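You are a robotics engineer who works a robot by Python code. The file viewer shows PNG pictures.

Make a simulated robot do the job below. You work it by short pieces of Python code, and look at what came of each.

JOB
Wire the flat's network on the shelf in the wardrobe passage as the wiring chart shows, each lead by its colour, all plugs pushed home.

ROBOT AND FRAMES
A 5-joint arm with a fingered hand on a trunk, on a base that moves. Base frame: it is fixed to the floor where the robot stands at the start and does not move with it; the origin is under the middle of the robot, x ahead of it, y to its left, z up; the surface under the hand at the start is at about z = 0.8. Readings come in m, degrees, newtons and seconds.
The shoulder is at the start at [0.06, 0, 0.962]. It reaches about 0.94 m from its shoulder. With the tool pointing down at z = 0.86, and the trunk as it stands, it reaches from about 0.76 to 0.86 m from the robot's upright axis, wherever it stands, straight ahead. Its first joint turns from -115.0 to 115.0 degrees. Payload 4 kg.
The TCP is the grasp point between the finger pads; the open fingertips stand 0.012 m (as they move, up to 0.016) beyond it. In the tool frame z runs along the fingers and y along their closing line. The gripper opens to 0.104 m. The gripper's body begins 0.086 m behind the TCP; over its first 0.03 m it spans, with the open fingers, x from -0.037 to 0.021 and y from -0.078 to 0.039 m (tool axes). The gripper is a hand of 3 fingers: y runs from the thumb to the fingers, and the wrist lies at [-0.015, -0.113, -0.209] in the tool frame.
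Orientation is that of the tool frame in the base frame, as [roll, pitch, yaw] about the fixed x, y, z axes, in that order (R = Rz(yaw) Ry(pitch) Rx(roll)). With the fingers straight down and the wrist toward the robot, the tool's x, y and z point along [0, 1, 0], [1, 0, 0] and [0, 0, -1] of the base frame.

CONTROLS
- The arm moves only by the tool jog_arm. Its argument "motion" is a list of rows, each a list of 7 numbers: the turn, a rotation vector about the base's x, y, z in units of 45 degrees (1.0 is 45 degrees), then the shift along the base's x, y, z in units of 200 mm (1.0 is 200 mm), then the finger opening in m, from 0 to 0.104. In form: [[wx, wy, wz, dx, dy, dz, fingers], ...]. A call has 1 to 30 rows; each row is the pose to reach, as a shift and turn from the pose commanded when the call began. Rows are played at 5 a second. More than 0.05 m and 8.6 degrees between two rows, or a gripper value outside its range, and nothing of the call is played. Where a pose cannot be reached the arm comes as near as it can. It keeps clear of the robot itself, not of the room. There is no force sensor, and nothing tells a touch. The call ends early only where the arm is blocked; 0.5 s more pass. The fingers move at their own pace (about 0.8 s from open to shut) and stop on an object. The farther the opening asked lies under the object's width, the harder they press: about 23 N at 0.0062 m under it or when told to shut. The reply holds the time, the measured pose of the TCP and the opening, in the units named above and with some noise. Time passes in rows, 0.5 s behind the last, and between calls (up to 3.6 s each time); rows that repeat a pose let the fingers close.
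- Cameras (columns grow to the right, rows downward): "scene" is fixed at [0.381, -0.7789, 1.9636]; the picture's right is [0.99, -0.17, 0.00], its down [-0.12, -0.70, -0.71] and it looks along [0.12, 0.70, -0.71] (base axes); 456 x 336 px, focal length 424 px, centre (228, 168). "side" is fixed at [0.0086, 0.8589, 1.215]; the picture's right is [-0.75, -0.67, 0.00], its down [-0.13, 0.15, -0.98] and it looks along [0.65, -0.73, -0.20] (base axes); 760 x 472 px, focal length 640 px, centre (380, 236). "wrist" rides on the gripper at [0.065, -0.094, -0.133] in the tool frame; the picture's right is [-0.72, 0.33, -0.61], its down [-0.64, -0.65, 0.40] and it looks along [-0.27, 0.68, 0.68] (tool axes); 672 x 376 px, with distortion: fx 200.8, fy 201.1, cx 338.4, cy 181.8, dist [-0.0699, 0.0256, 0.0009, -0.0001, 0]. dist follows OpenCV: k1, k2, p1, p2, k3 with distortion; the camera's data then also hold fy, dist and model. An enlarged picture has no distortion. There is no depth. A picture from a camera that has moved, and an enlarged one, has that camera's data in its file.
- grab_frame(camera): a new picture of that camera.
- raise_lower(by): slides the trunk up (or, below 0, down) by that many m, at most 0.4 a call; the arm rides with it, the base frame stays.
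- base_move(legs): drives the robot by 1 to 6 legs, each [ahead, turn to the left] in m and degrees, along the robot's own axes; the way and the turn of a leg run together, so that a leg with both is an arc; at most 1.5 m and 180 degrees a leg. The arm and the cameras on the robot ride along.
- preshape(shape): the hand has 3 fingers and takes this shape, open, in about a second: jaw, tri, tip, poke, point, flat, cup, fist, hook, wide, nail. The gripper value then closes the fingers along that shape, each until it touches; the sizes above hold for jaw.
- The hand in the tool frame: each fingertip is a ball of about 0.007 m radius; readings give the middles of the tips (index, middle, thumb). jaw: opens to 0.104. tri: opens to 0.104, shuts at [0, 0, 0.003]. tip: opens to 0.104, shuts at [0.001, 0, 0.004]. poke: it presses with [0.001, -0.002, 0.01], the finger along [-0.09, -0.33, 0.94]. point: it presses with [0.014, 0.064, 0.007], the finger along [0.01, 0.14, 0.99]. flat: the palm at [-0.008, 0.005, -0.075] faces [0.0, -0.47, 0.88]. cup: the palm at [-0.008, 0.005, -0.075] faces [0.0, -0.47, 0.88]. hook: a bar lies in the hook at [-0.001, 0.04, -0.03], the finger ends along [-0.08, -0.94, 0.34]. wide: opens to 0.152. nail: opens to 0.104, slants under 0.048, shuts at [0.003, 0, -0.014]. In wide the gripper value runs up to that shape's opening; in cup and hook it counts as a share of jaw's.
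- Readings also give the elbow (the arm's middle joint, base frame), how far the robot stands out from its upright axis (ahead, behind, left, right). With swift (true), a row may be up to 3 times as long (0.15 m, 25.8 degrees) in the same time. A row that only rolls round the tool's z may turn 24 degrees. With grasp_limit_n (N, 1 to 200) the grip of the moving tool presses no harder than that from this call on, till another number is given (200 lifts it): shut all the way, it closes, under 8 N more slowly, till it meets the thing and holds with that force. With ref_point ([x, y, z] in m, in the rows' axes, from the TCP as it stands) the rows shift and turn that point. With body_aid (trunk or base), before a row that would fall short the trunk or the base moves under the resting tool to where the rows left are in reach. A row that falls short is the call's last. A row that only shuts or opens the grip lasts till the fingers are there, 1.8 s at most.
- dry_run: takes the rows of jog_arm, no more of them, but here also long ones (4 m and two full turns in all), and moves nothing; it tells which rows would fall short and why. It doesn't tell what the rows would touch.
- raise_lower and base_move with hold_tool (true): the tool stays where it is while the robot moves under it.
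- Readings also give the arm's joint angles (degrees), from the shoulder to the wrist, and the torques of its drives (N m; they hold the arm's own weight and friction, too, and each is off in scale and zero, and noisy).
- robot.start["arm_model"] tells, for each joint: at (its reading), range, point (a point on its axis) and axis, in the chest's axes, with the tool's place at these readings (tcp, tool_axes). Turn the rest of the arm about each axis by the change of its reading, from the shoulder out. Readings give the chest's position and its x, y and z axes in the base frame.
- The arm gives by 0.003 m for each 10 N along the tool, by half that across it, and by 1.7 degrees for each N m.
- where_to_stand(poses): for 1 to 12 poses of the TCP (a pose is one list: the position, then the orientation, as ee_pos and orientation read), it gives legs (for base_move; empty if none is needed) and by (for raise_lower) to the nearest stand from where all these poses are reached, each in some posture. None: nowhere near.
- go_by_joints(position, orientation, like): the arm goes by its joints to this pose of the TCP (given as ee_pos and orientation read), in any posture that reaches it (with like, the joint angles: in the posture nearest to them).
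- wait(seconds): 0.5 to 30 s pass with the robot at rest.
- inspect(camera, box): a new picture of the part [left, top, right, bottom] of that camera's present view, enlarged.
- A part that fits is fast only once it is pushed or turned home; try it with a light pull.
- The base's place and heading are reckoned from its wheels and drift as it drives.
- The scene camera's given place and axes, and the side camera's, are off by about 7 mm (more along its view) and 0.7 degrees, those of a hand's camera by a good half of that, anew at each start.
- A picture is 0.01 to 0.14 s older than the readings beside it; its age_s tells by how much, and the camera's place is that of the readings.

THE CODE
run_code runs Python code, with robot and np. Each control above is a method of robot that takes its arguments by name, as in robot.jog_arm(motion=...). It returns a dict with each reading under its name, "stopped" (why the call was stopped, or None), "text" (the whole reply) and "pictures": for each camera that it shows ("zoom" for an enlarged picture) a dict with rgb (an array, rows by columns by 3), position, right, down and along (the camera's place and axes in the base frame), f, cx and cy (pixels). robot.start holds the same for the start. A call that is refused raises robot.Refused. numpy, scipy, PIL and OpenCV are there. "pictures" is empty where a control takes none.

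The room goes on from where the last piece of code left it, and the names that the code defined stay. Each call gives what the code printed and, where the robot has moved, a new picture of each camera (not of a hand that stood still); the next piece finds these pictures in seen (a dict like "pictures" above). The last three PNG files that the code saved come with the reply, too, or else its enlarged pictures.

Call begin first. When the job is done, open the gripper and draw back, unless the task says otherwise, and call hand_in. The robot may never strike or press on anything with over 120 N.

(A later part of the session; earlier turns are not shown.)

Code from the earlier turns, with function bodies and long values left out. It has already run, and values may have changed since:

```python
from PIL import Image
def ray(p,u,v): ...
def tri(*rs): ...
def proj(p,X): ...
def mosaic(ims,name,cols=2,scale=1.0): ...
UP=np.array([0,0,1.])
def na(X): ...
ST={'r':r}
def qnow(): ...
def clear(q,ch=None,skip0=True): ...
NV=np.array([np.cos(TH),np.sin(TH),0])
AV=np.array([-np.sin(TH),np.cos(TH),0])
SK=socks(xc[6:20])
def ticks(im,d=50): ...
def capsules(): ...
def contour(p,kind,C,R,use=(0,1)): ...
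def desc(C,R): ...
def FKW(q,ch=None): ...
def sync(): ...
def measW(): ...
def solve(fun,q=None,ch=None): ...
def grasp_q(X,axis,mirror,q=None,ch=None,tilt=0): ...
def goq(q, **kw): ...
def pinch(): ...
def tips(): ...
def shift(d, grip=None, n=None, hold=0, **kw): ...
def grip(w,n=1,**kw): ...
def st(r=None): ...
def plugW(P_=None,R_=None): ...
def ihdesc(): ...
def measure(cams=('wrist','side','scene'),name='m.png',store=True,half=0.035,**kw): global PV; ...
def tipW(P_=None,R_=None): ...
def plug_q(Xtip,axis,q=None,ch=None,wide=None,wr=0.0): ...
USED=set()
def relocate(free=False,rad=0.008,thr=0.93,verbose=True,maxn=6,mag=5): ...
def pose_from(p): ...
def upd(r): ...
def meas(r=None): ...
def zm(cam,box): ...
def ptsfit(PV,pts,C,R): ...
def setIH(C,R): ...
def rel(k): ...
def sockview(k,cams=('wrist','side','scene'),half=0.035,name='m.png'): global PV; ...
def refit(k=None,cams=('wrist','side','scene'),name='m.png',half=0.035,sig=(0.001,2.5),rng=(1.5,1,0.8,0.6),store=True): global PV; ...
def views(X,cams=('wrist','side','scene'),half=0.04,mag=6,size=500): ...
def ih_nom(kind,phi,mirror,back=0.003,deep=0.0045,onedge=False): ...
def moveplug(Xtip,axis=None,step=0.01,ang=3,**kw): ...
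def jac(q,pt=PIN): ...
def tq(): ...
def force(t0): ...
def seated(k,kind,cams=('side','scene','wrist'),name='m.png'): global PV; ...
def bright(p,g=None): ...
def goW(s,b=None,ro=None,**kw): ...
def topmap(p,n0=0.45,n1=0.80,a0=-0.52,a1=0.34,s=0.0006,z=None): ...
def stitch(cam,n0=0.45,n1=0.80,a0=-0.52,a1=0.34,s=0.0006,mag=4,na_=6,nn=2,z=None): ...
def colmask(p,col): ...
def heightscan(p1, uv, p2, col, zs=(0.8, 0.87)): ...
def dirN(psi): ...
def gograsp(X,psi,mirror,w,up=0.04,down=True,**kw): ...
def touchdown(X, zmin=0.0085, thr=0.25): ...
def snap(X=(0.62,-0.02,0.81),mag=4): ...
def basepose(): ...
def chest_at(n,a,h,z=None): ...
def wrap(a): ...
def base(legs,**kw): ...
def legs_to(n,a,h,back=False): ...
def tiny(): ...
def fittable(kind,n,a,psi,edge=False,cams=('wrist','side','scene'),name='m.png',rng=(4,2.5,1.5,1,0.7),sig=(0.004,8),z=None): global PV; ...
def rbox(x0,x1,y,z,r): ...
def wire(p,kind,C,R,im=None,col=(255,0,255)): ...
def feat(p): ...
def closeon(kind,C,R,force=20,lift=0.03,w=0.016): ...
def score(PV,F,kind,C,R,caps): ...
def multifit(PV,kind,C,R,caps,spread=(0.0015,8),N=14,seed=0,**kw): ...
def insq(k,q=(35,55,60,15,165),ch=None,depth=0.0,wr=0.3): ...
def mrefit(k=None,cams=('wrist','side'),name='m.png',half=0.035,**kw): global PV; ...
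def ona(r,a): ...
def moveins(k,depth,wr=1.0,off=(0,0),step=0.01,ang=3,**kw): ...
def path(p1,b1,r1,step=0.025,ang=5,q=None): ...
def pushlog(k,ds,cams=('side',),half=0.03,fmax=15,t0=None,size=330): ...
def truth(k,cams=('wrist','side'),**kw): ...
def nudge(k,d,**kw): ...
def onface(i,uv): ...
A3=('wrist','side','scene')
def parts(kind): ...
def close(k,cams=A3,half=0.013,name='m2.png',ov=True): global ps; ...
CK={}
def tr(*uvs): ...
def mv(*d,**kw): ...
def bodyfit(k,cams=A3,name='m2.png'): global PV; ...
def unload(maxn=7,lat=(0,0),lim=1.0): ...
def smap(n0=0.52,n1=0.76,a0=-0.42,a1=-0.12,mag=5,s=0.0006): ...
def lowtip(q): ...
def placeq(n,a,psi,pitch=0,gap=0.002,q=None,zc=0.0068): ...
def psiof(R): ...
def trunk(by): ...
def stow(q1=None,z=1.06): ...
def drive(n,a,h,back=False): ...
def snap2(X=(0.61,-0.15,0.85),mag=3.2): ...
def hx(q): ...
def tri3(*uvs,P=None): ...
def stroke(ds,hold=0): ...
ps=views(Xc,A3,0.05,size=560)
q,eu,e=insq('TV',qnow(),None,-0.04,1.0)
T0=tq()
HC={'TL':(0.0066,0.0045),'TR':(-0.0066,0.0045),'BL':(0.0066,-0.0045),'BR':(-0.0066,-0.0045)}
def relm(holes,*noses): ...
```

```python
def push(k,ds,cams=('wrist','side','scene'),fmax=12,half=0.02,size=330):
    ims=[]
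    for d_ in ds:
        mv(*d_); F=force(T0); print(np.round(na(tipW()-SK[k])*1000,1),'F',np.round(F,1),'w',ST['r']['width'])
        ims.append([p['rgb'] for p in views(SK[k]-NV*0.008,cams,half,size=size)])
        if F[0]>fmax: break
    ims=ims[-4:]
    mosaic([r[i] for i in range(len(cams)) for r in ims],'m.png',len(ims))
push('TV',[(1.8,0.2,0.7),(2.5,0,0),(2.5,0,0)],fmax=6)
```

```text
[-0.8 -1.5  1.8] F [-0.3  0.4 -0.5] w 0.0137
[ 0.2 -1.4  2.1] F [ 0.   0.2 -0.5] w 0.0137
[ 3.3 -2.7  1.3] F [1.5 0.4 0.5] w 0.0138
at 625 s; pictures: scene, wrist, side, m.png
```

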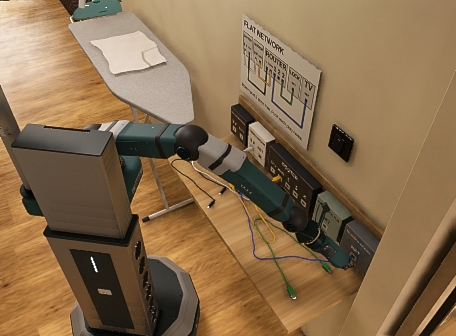

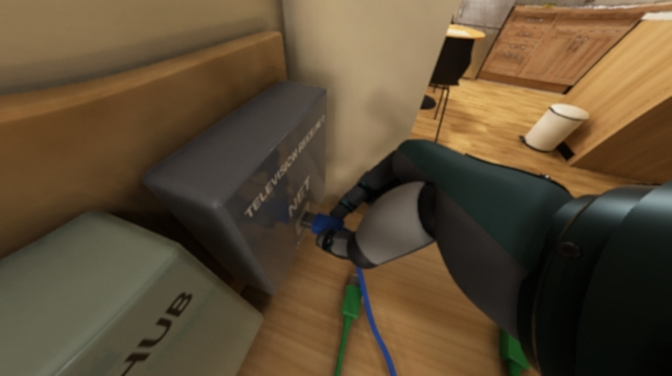

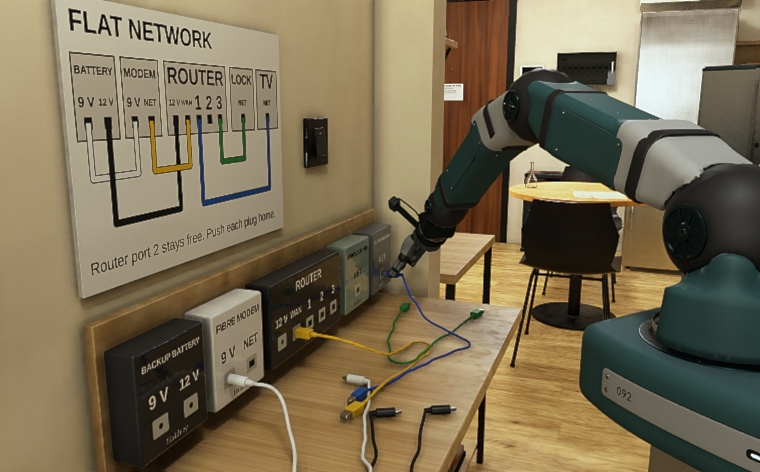

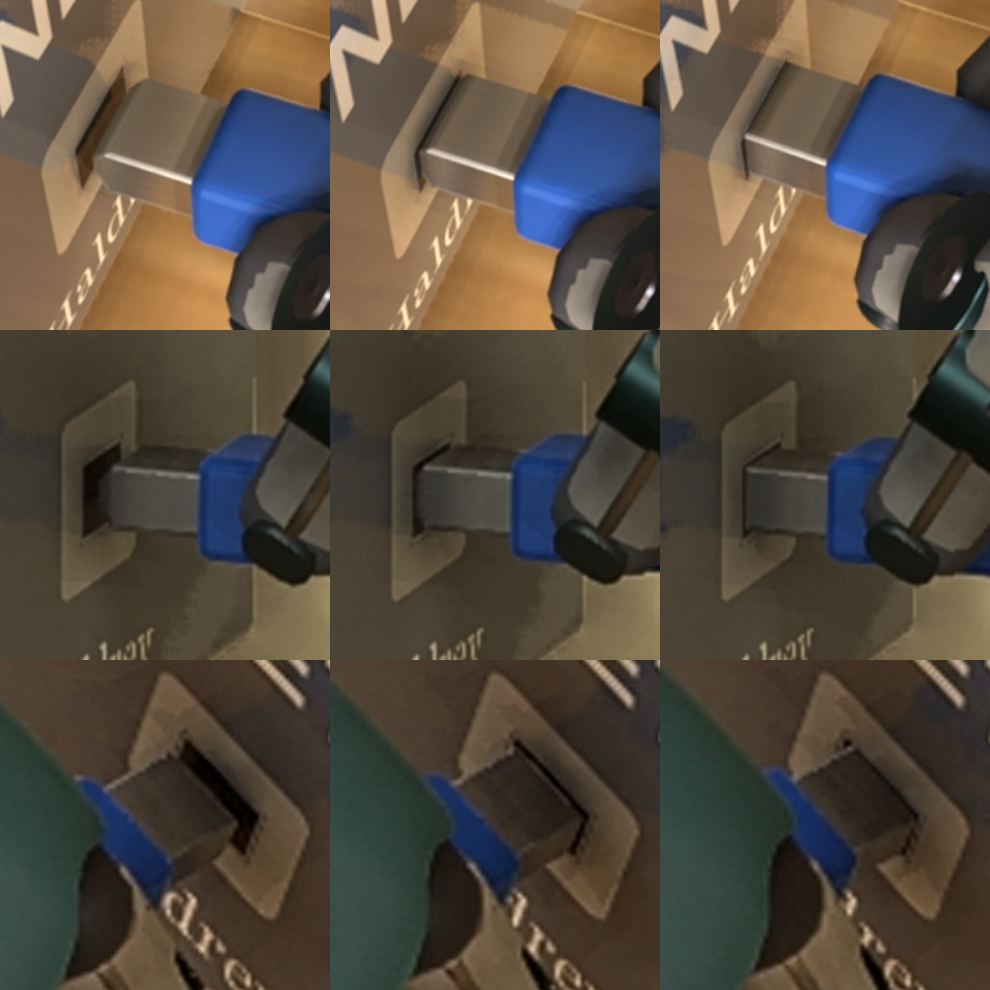

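```python
push('TV',[(2.5,0.3,0),(2.5,0,0),(2.5,0,0),(2.5,0,0)],fmax=15)
```

```text
[ 4.8 -1.1  1. ] F [2.5 0.2 0. ] w 0.0138
[ 7.7 -0.5  2.4] F [ 2.5 -1.1 -1. ] w 0.0114
[ 8.4 -1.7  0.8] F [ 6.2  3.  -0.4] w 0.0118
[10.4 -2.2  2.2] F [12.6  0.5 -1.3] w 0.0119
at 627 s; pictures: scene, wrist, side, m.png
```

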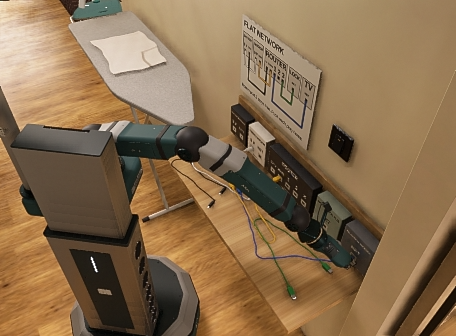

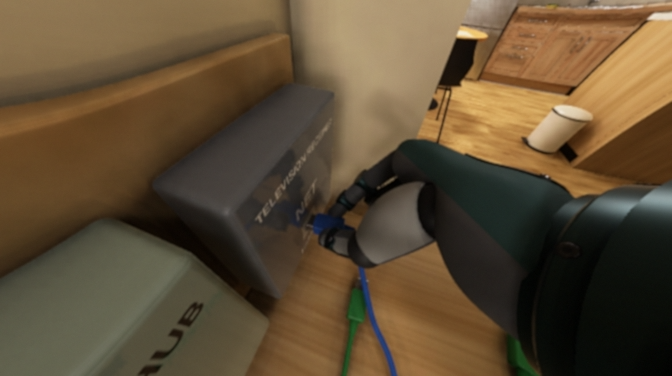

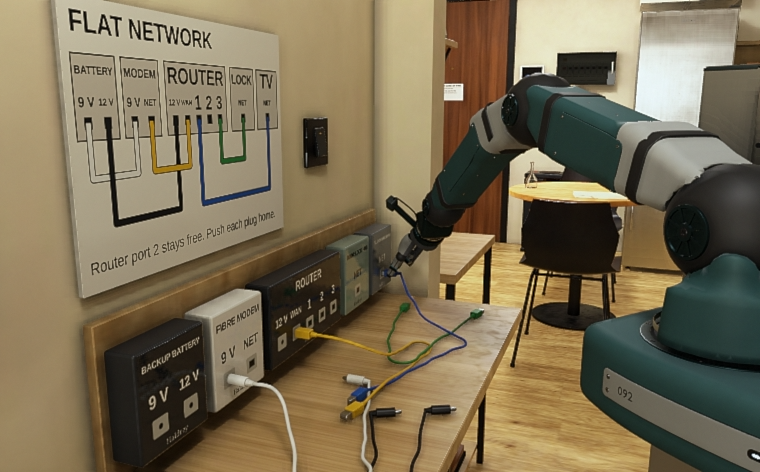

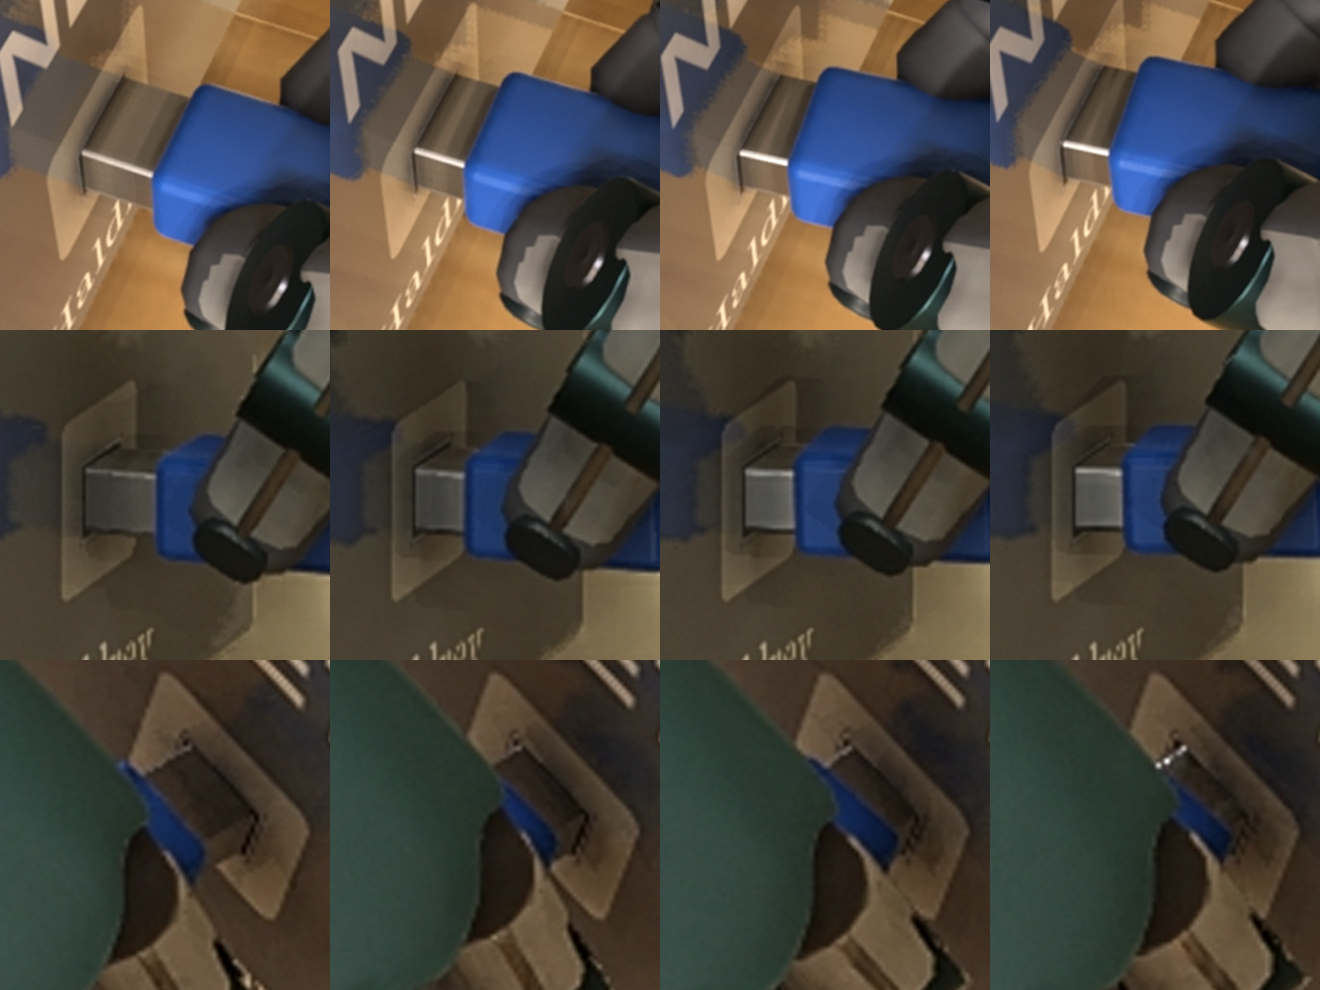

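```python
push('TV',[(2,0.3,-0.7),(2,0,0),(2,0,0),(2,0,0)],fmax=20)
```

```text
[10.9 -1.8  2. ] F [14.3  1.6 -1.3] w 0.0119
[10.7 -1.5  1.1] F [18.   0.3 -1.6] w 0.0122
[12.9 -1.2  2.6] F [16.7  0.9 -2.7] w 0.0126
[15.6 -0.3  1.5] F [14.9  1.5 -2. ] w 0.0128
at 630 s; pictures: scene, wrist, side, m.png
```

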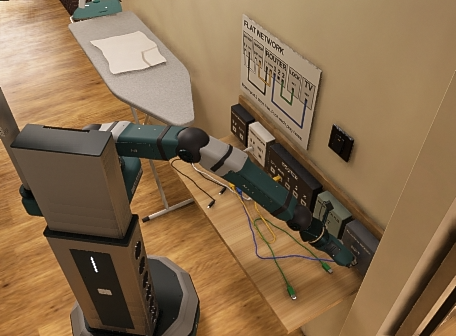

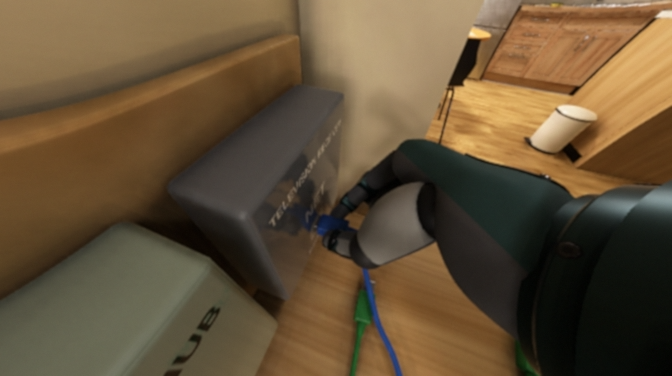

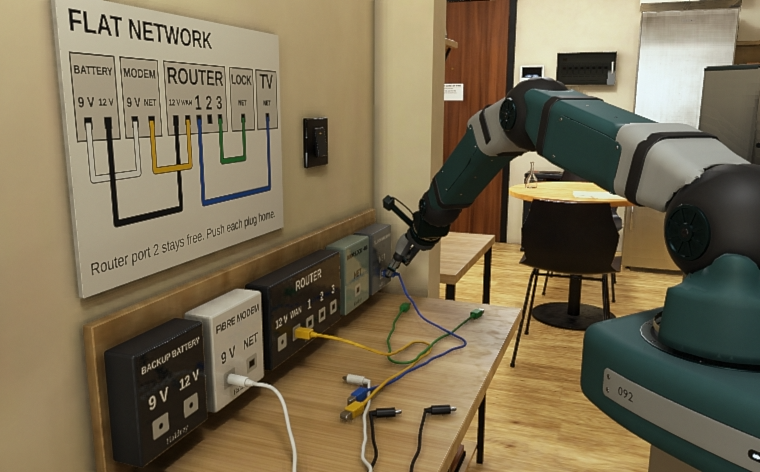

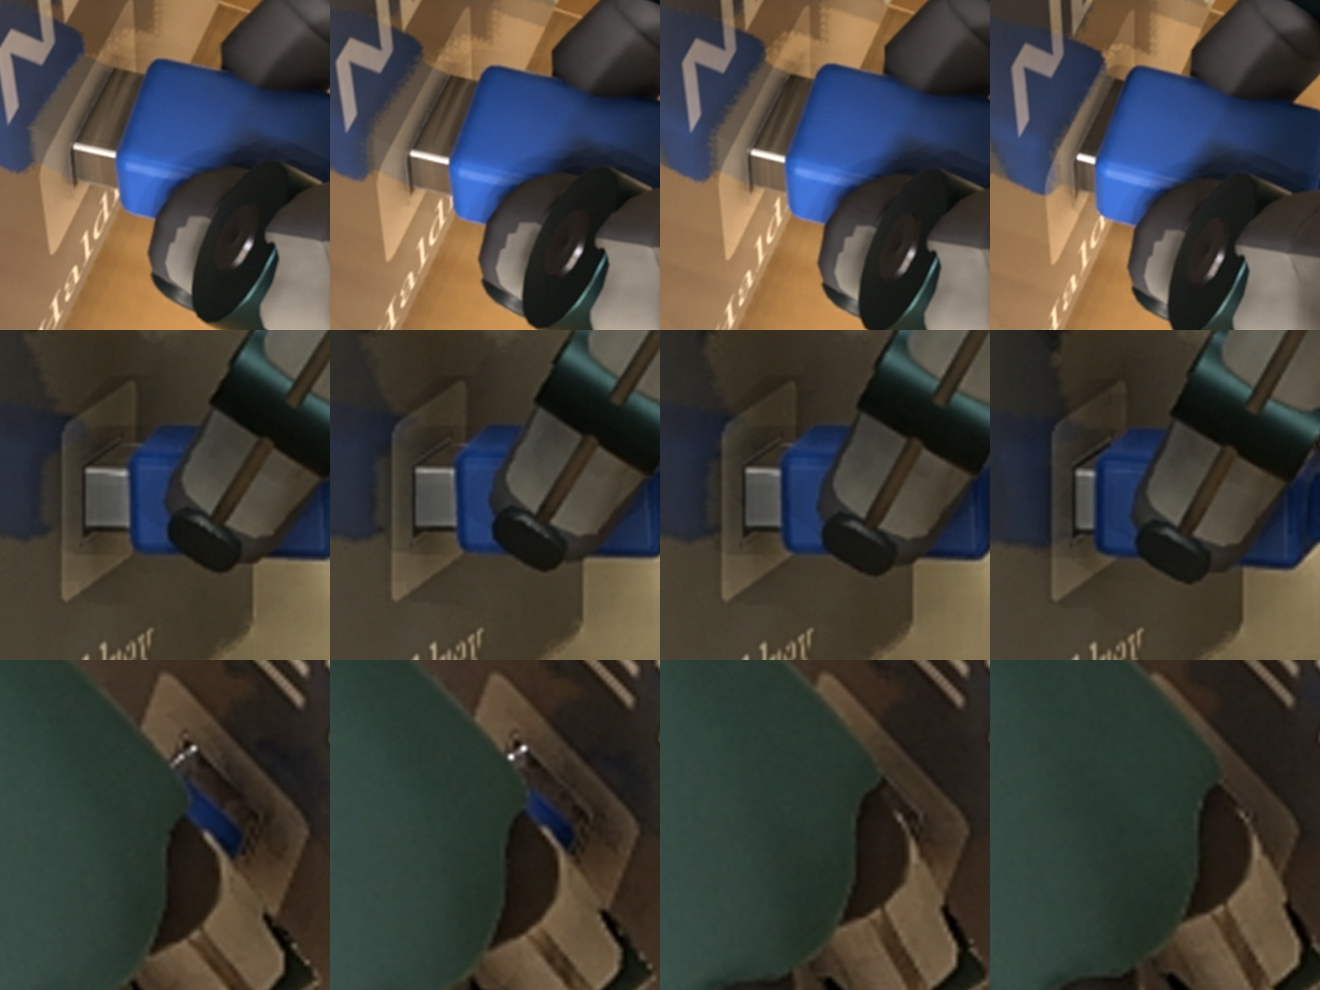

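```python
push('TV',[(2,0,0),(2,0,0),(1.5,0,0)],fmax=21,cams=('wrist','side'),size=400)
```

```text
[16.8 -1.4  0.9] F [16.3  0.3 -2.3] w 0.0133
[17.8 -0.9  1.8] F [19.3  0.8 -1.6] w 0.0133
[19.2 -0.4  1.6] F [19.6 -1.2 -3. ] w 0.0133
at 631 s; pictures: scene, wrist, side, m.png
```

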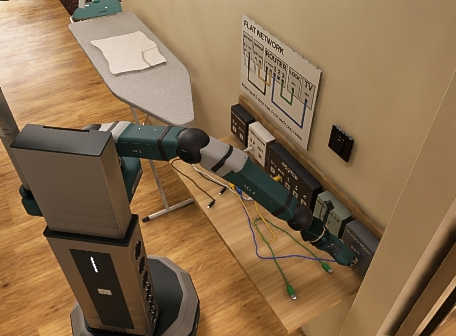

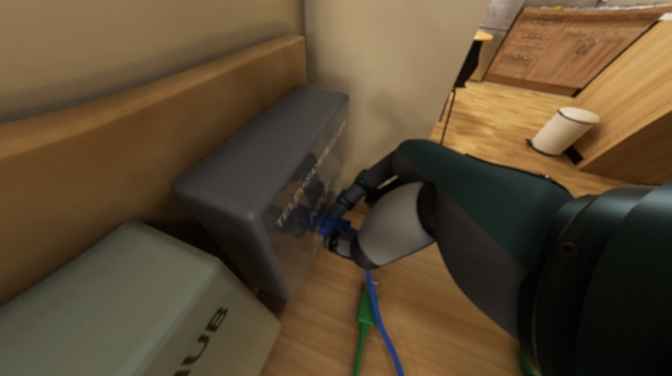

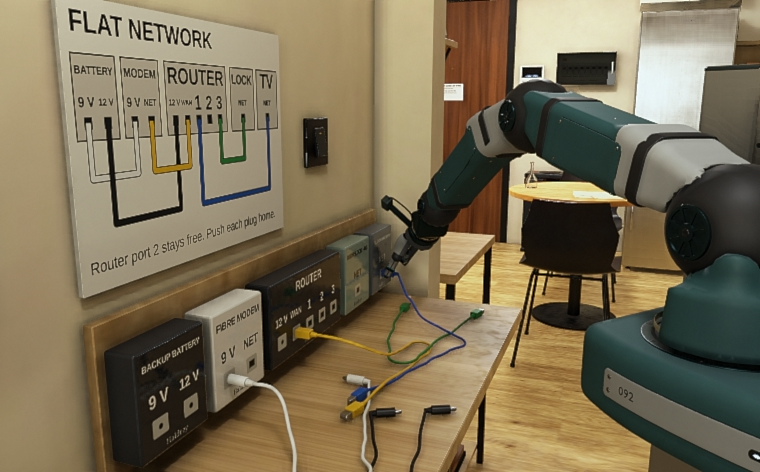

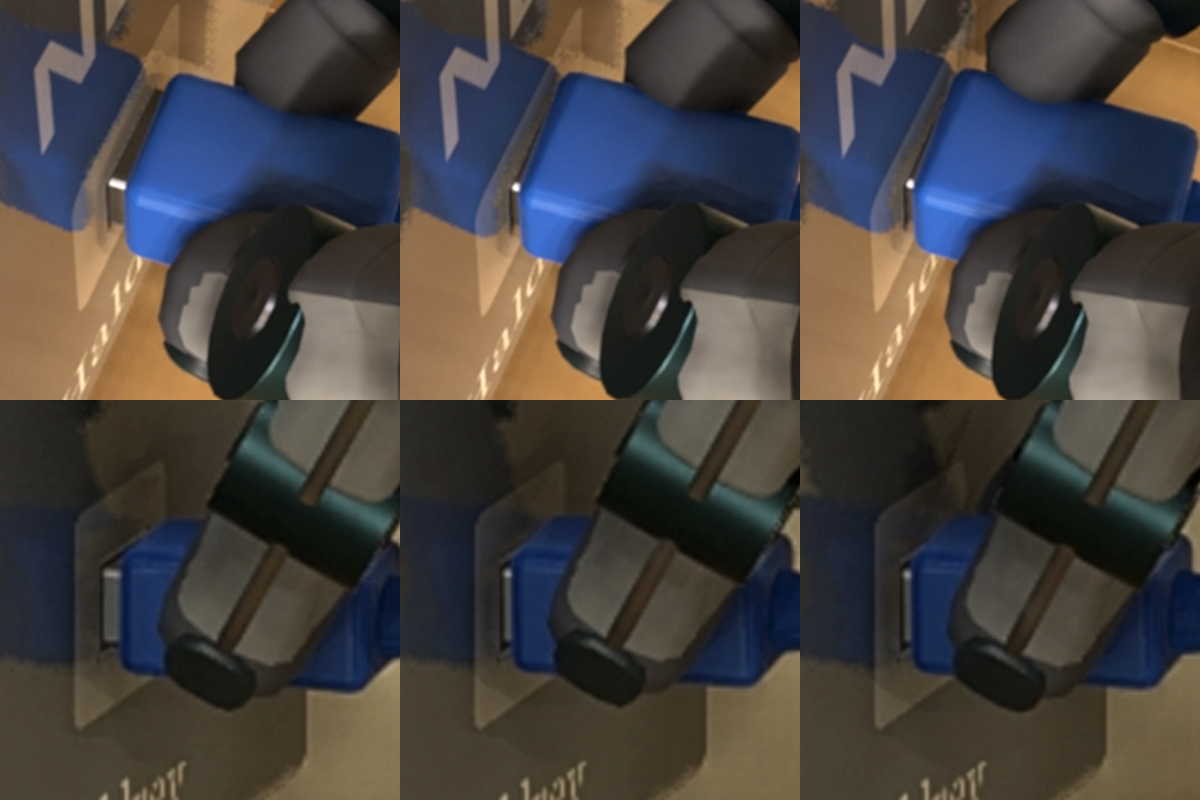

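```python
unload(); grip(0.027,3)
P_,R_=measW(); shift(-R_[:,2]*0.02,n=3)
ps=views(SK['TV']-NV*0.006,A3,0.02,size=600)
mosaic([ticks(np.asarray(p['rgb']).copy()) for p in ps],'m2.png',3)
seated('TV','net')
```

```text
unloaded [-0.6 -0.1 -0.8]
TV gap mm -1.1 [-11.9  -3.1  -1. ] n,a,z [ 0.7628 -0.4357  0.8628] psi 3.5 pitch -0.8 roll -3.5
at 636 s; pictures: scene, wrist, side, m2.png, m.png
```

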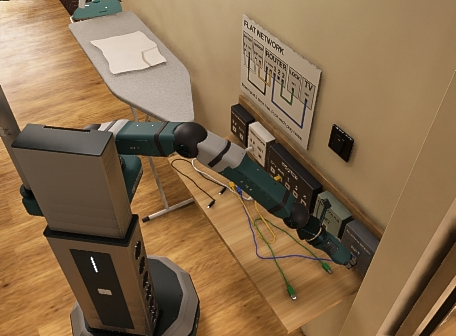

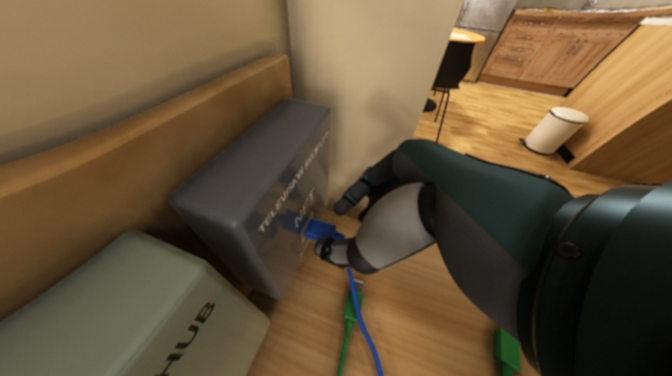

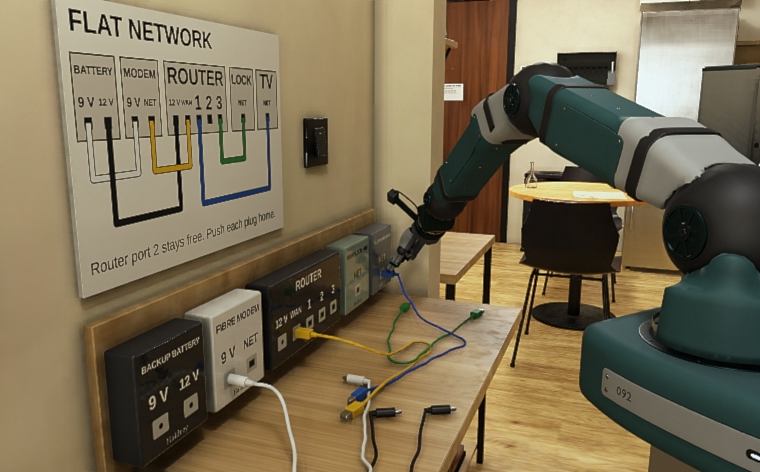

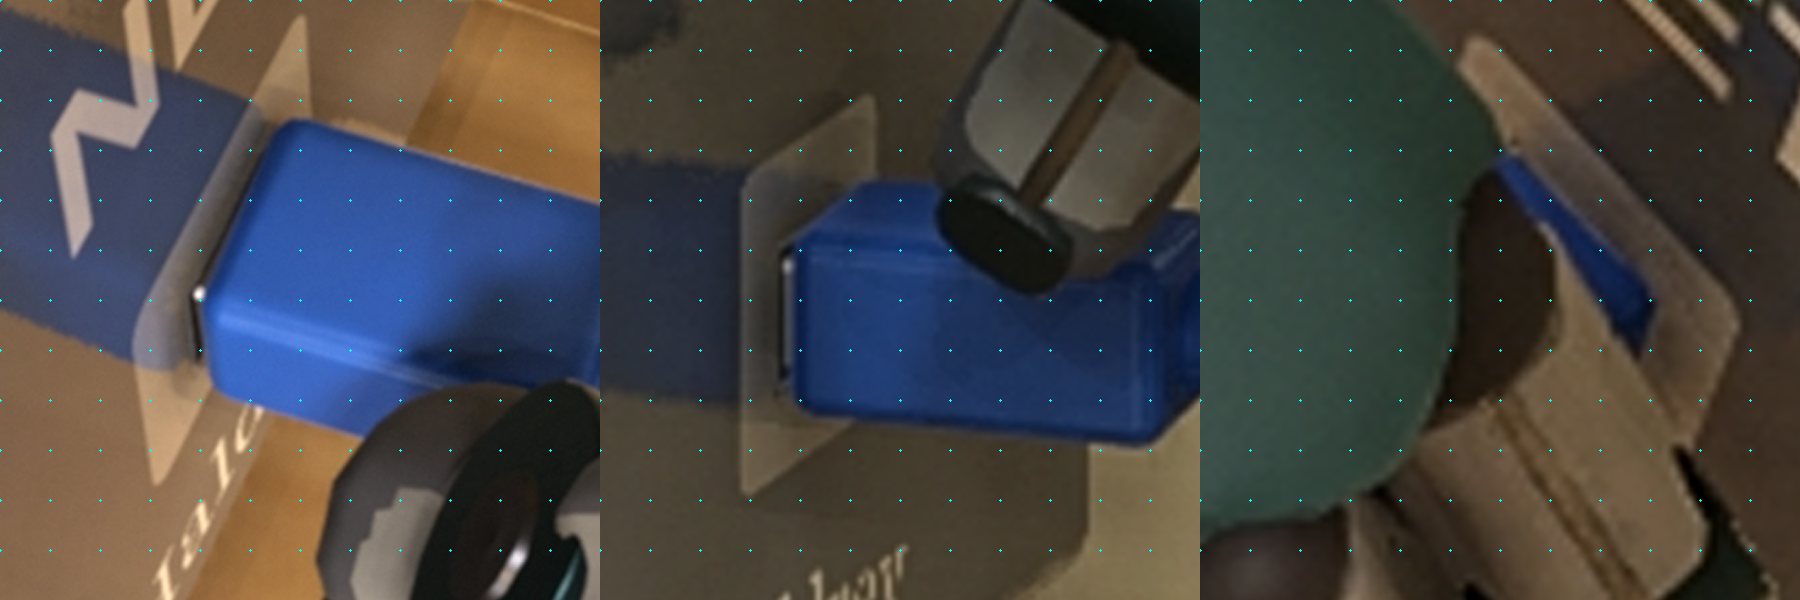

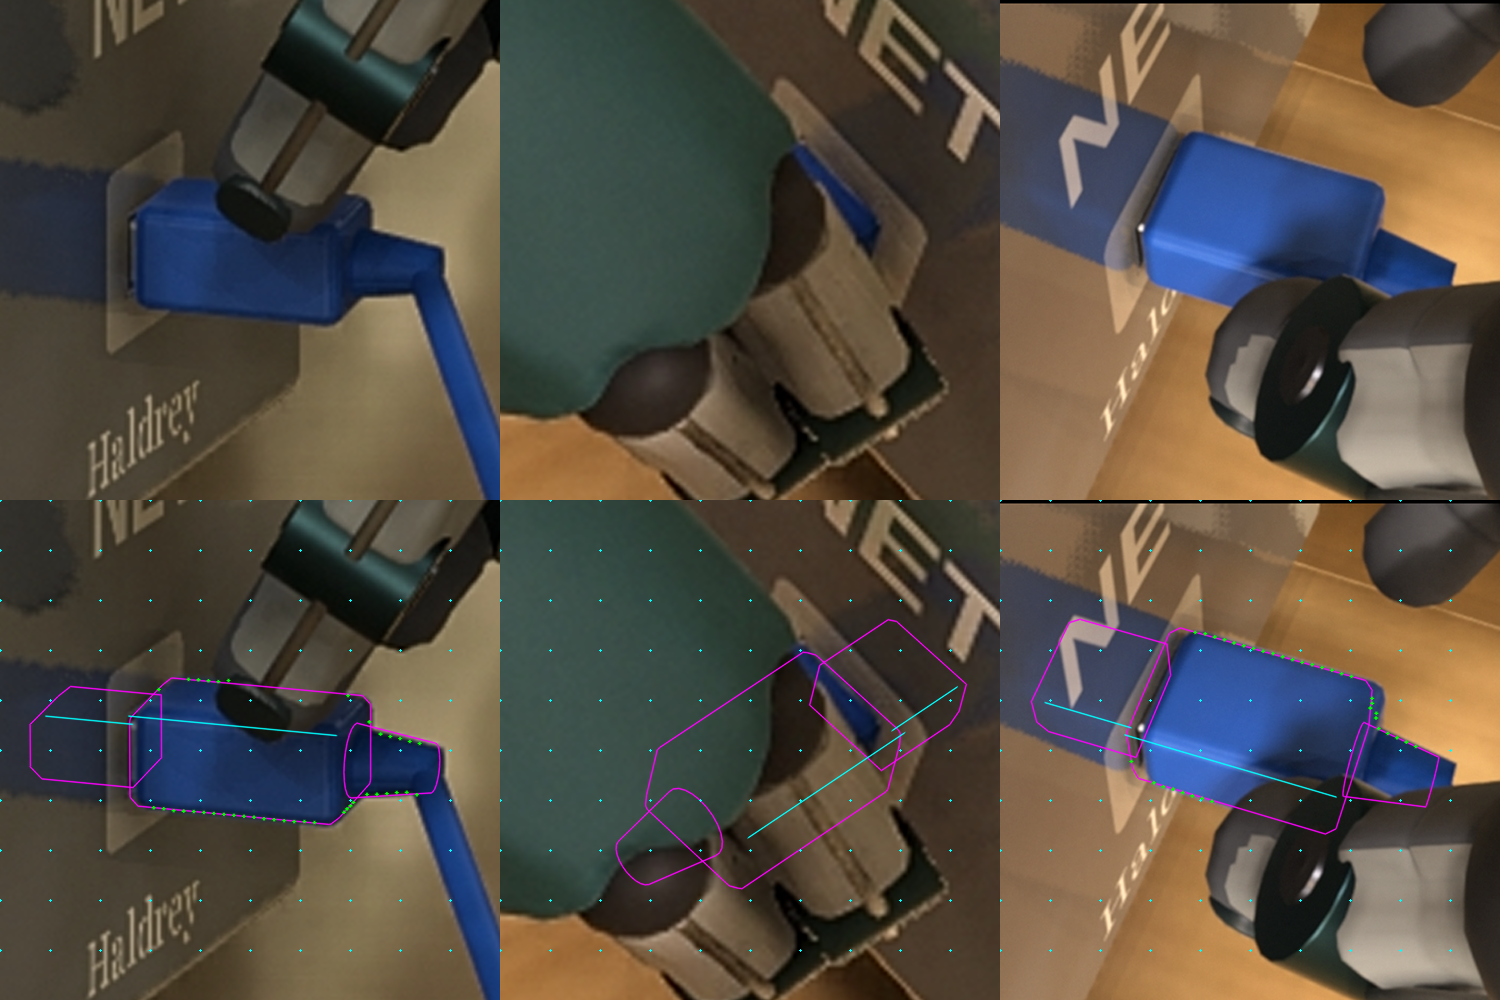

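```python
ims=[views(SK[k]-NV*0.004,('side',),0.014,size=560)[0]['rgb'] for k in ('TV','RW','M9')]
mosaic(ims,'m.png',3)
```

```text
at 636 s; pictures: m.png
```

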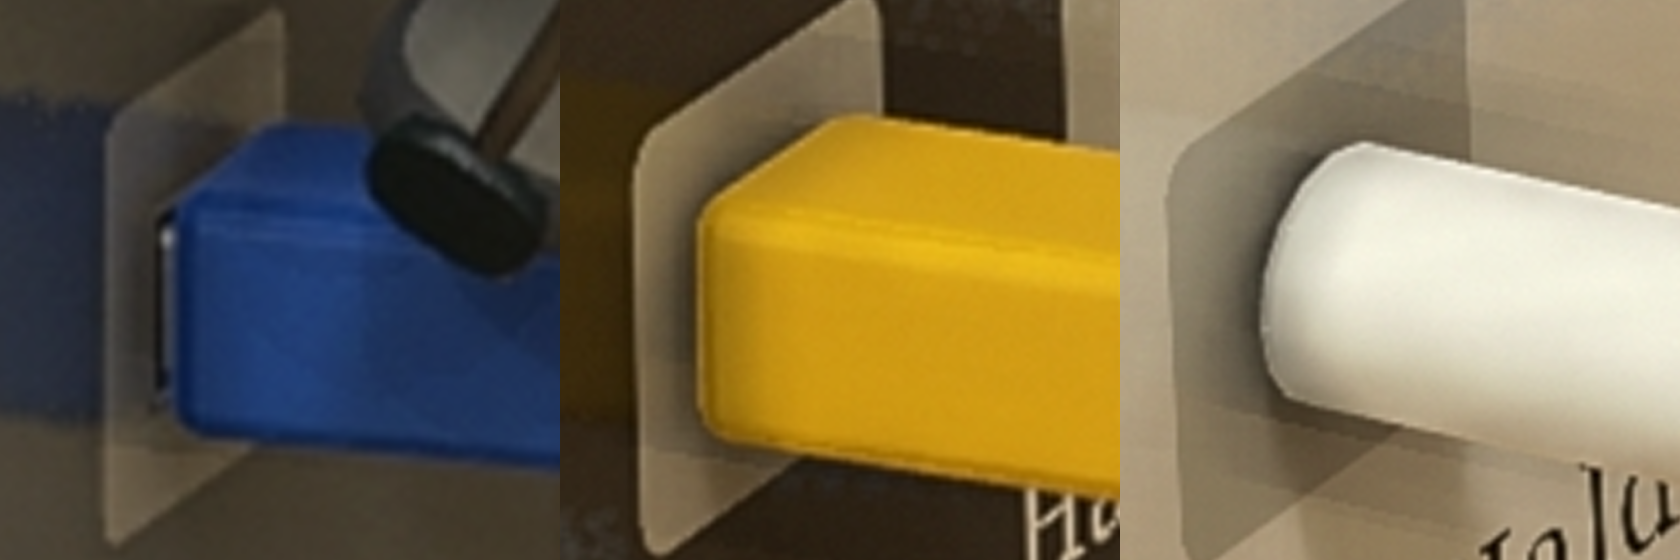

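```python
Xt=SK['TV']-NV*0.0372+AV*(-0.001)
shift(Xt+UP*0.012-pinch(),n=2); shift(Xt-pinch(),n=3); st()
grip(0.0,3,grasp_limit_n=12); st()
T0=tq()
def push2(k,ds,cams=('wrist','side'),fmax=24,half=0.028,size=400):
    ims=[]
    for d_ in ds:
        mv(*d_); F=force(T0); print(np.round(na(pinch()-SK[k])*1000,1),'F',np.round(F,1),'w',ST['r']['width'])
        ims.append([p['rgb'] for p in views(SK[k]-NV*0.018,cams,half,size=size)])
        if F[0]>fmax: break
    ims=ims[-4:]
    mosaic([r[i] for i in range(len(cams)) for r in ims],'m.png',len(ims))
push2('TV',[(2,0,0),(2,0,0),(2,0,0)])
```

```text
pinch [ 0.7367 -0.4342  0.8627] w 0.0265 tips [[-0.3, 20.6, 3.9], [0.8, -20.5, 3.1]] tq [  0.12 -16.86  -8.27  -0.88  -0.07] 
pinch [ 0.7361 -0.4345  0.8629] w 0.0 tips [[1.3, 8.0, 5.0], [-0.9, -7.3, 3.9]] tq [ -1.3  -16.35  -8.19  -0.99  -0.06] 
[-37.9  -2.3  -0.1] F [ 5.3 -1.8 -0.4] w 0.0
[-36.6  -1.8   0.2] F [ 9.7 -2.3 -1.2] w 0.0
[-36.   -1.7  -0.1] F [13.9 -2.6 -2.1] w 0.0
at 642 s; pictures: scene, wrist, side, m.png
```

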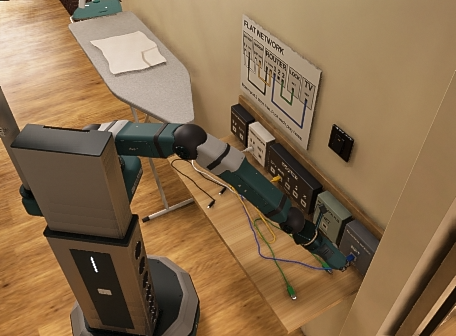

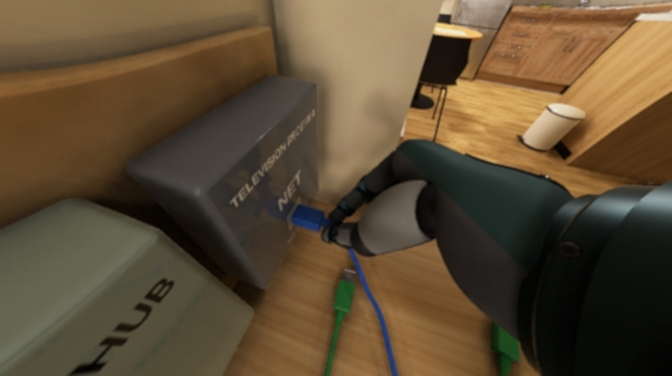

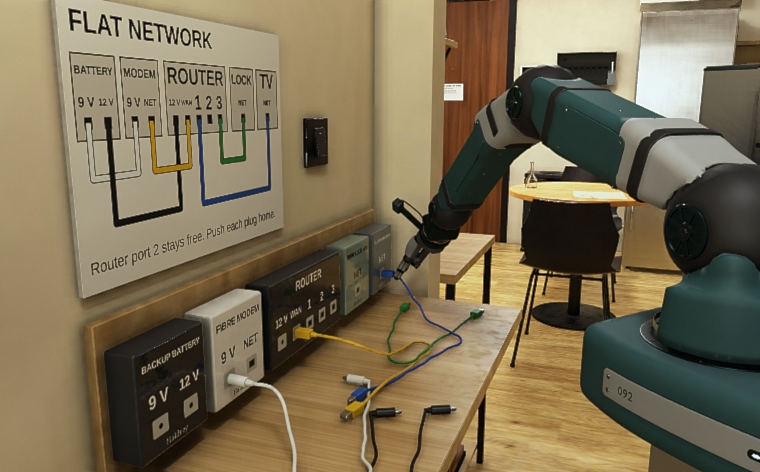

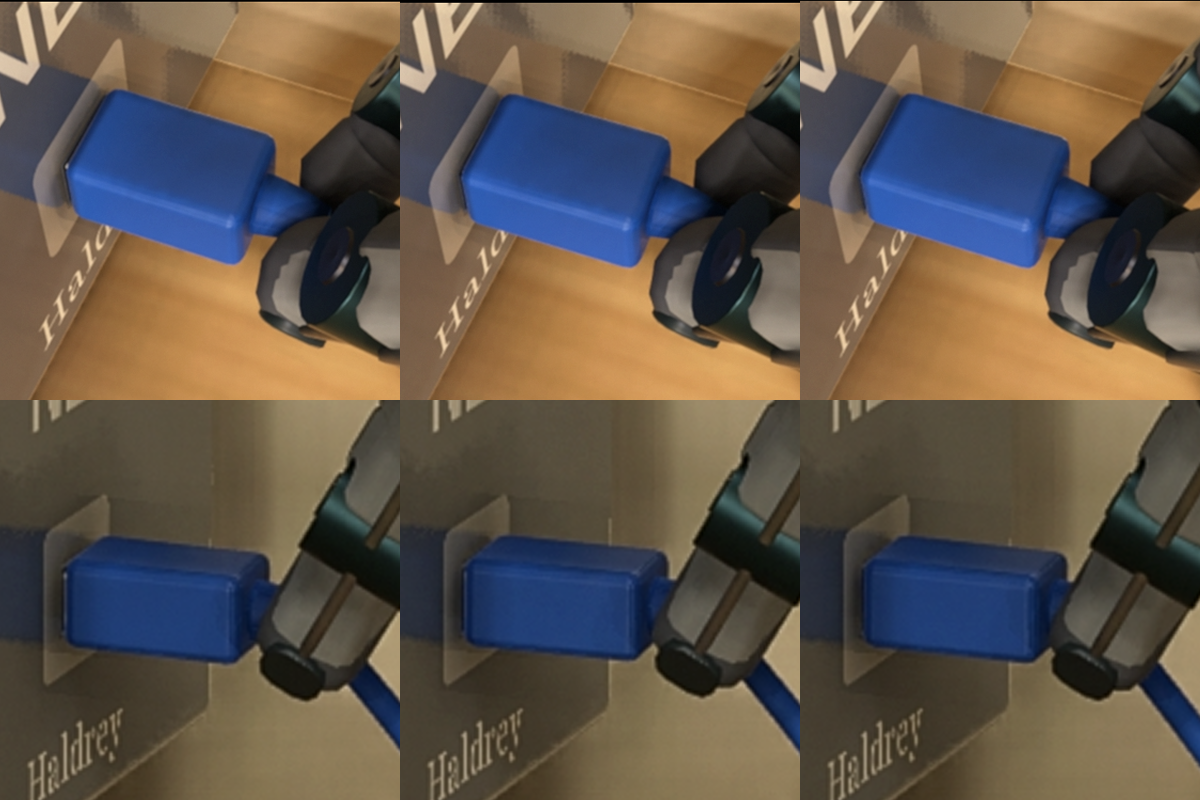

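```python
push2('TV',[(2,0.3,0),(2,0,0),(1.5,0,0)],fmax=22)
unload(); grip(0.02,3); P_,R_=measW(); shift(-R_[:,2]*0.025,n=3)
ims=[views(SK[k]-NV*0.004,('side',),0.014,size=500)[0]['rgb'] for k in ('TV','RW')]+[views(SK['TV']-NV*0.004,('wrist',),0.014,size=500)[0]['rgb']]
mosaic(ims,'m2.png',3)
```

```text
[-35.4  -1.1   1. ] F [16.7 -2.5 -1.2] w 0.0
[-34.2   0.    1. ] F [14.7 -1.4 -1.8] w 0.0
[-31.7  -1.3   1.2] F [15.  -1.9 -1. ] w 0.0
unloaded [-0.3 -2.  -1.3]
at 648 s; pictures: scene, wrist, side, m.png, m2.png
```

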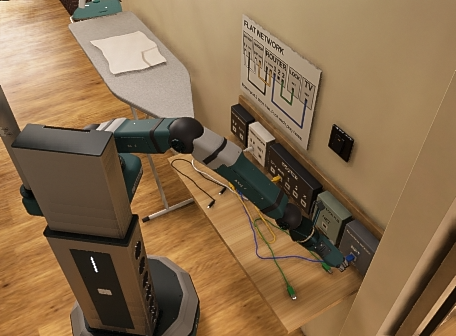

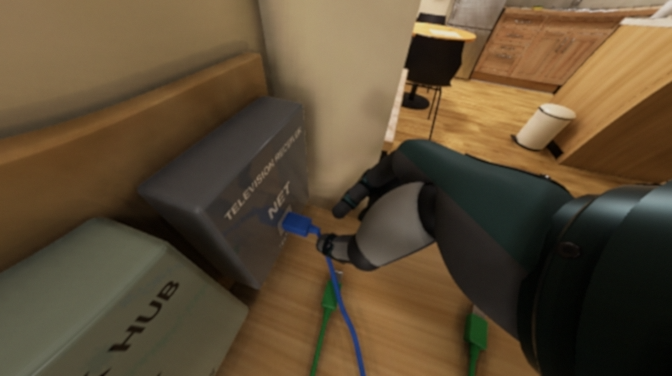

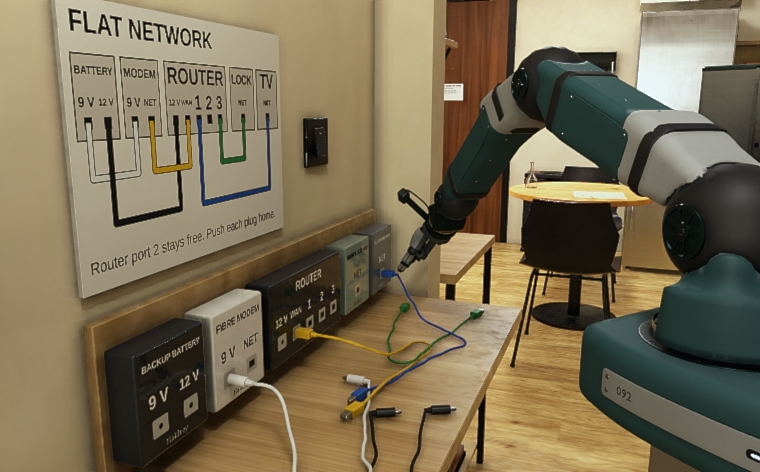

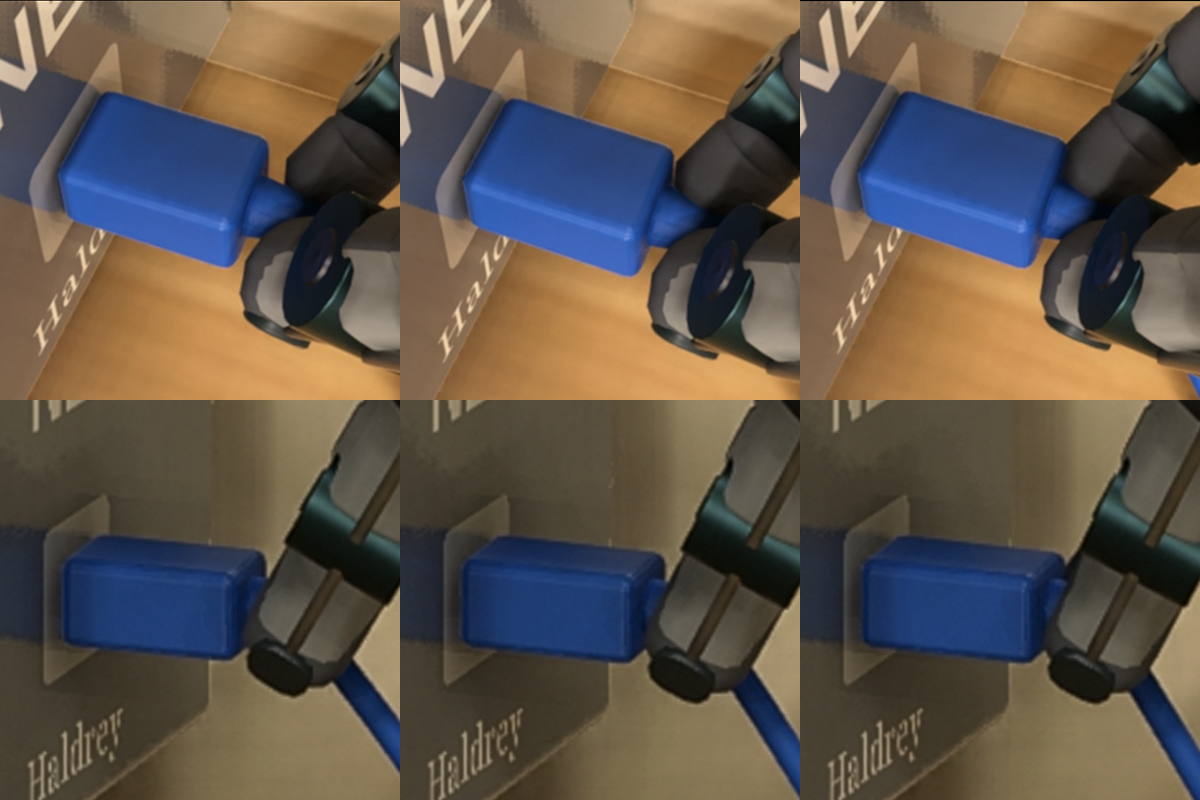

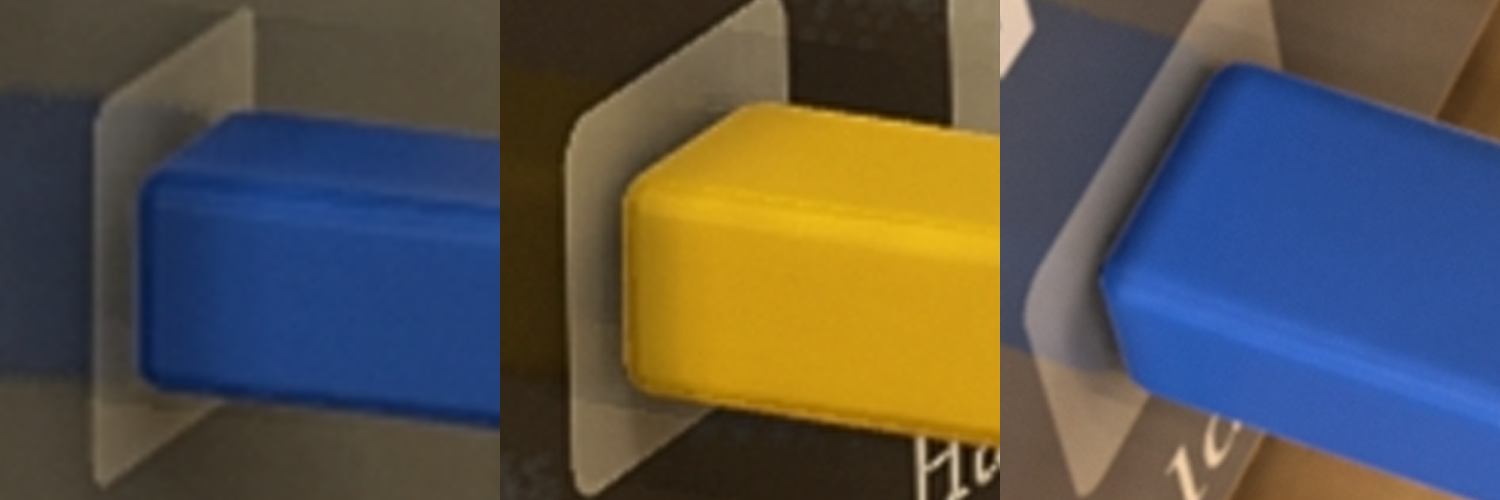

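```python
USED.add('TV')
shift(UP*0.06-NV*0.03,n=4)
goW((0.60,-0.27,1.0),72,-10)
relocate(thr=0.86)
im=stitch('wrist'); Image.fromarray(im).save('map.png')
```

```text
reloc ['R3', 'R2', 'LK'] d(n,a,z) mm [-0.   1.  -0.9] rot [ 0.04  0.03 -0.08] res mm 0.1
at 653 s; pictures: scene, wrist, side, map.png
```

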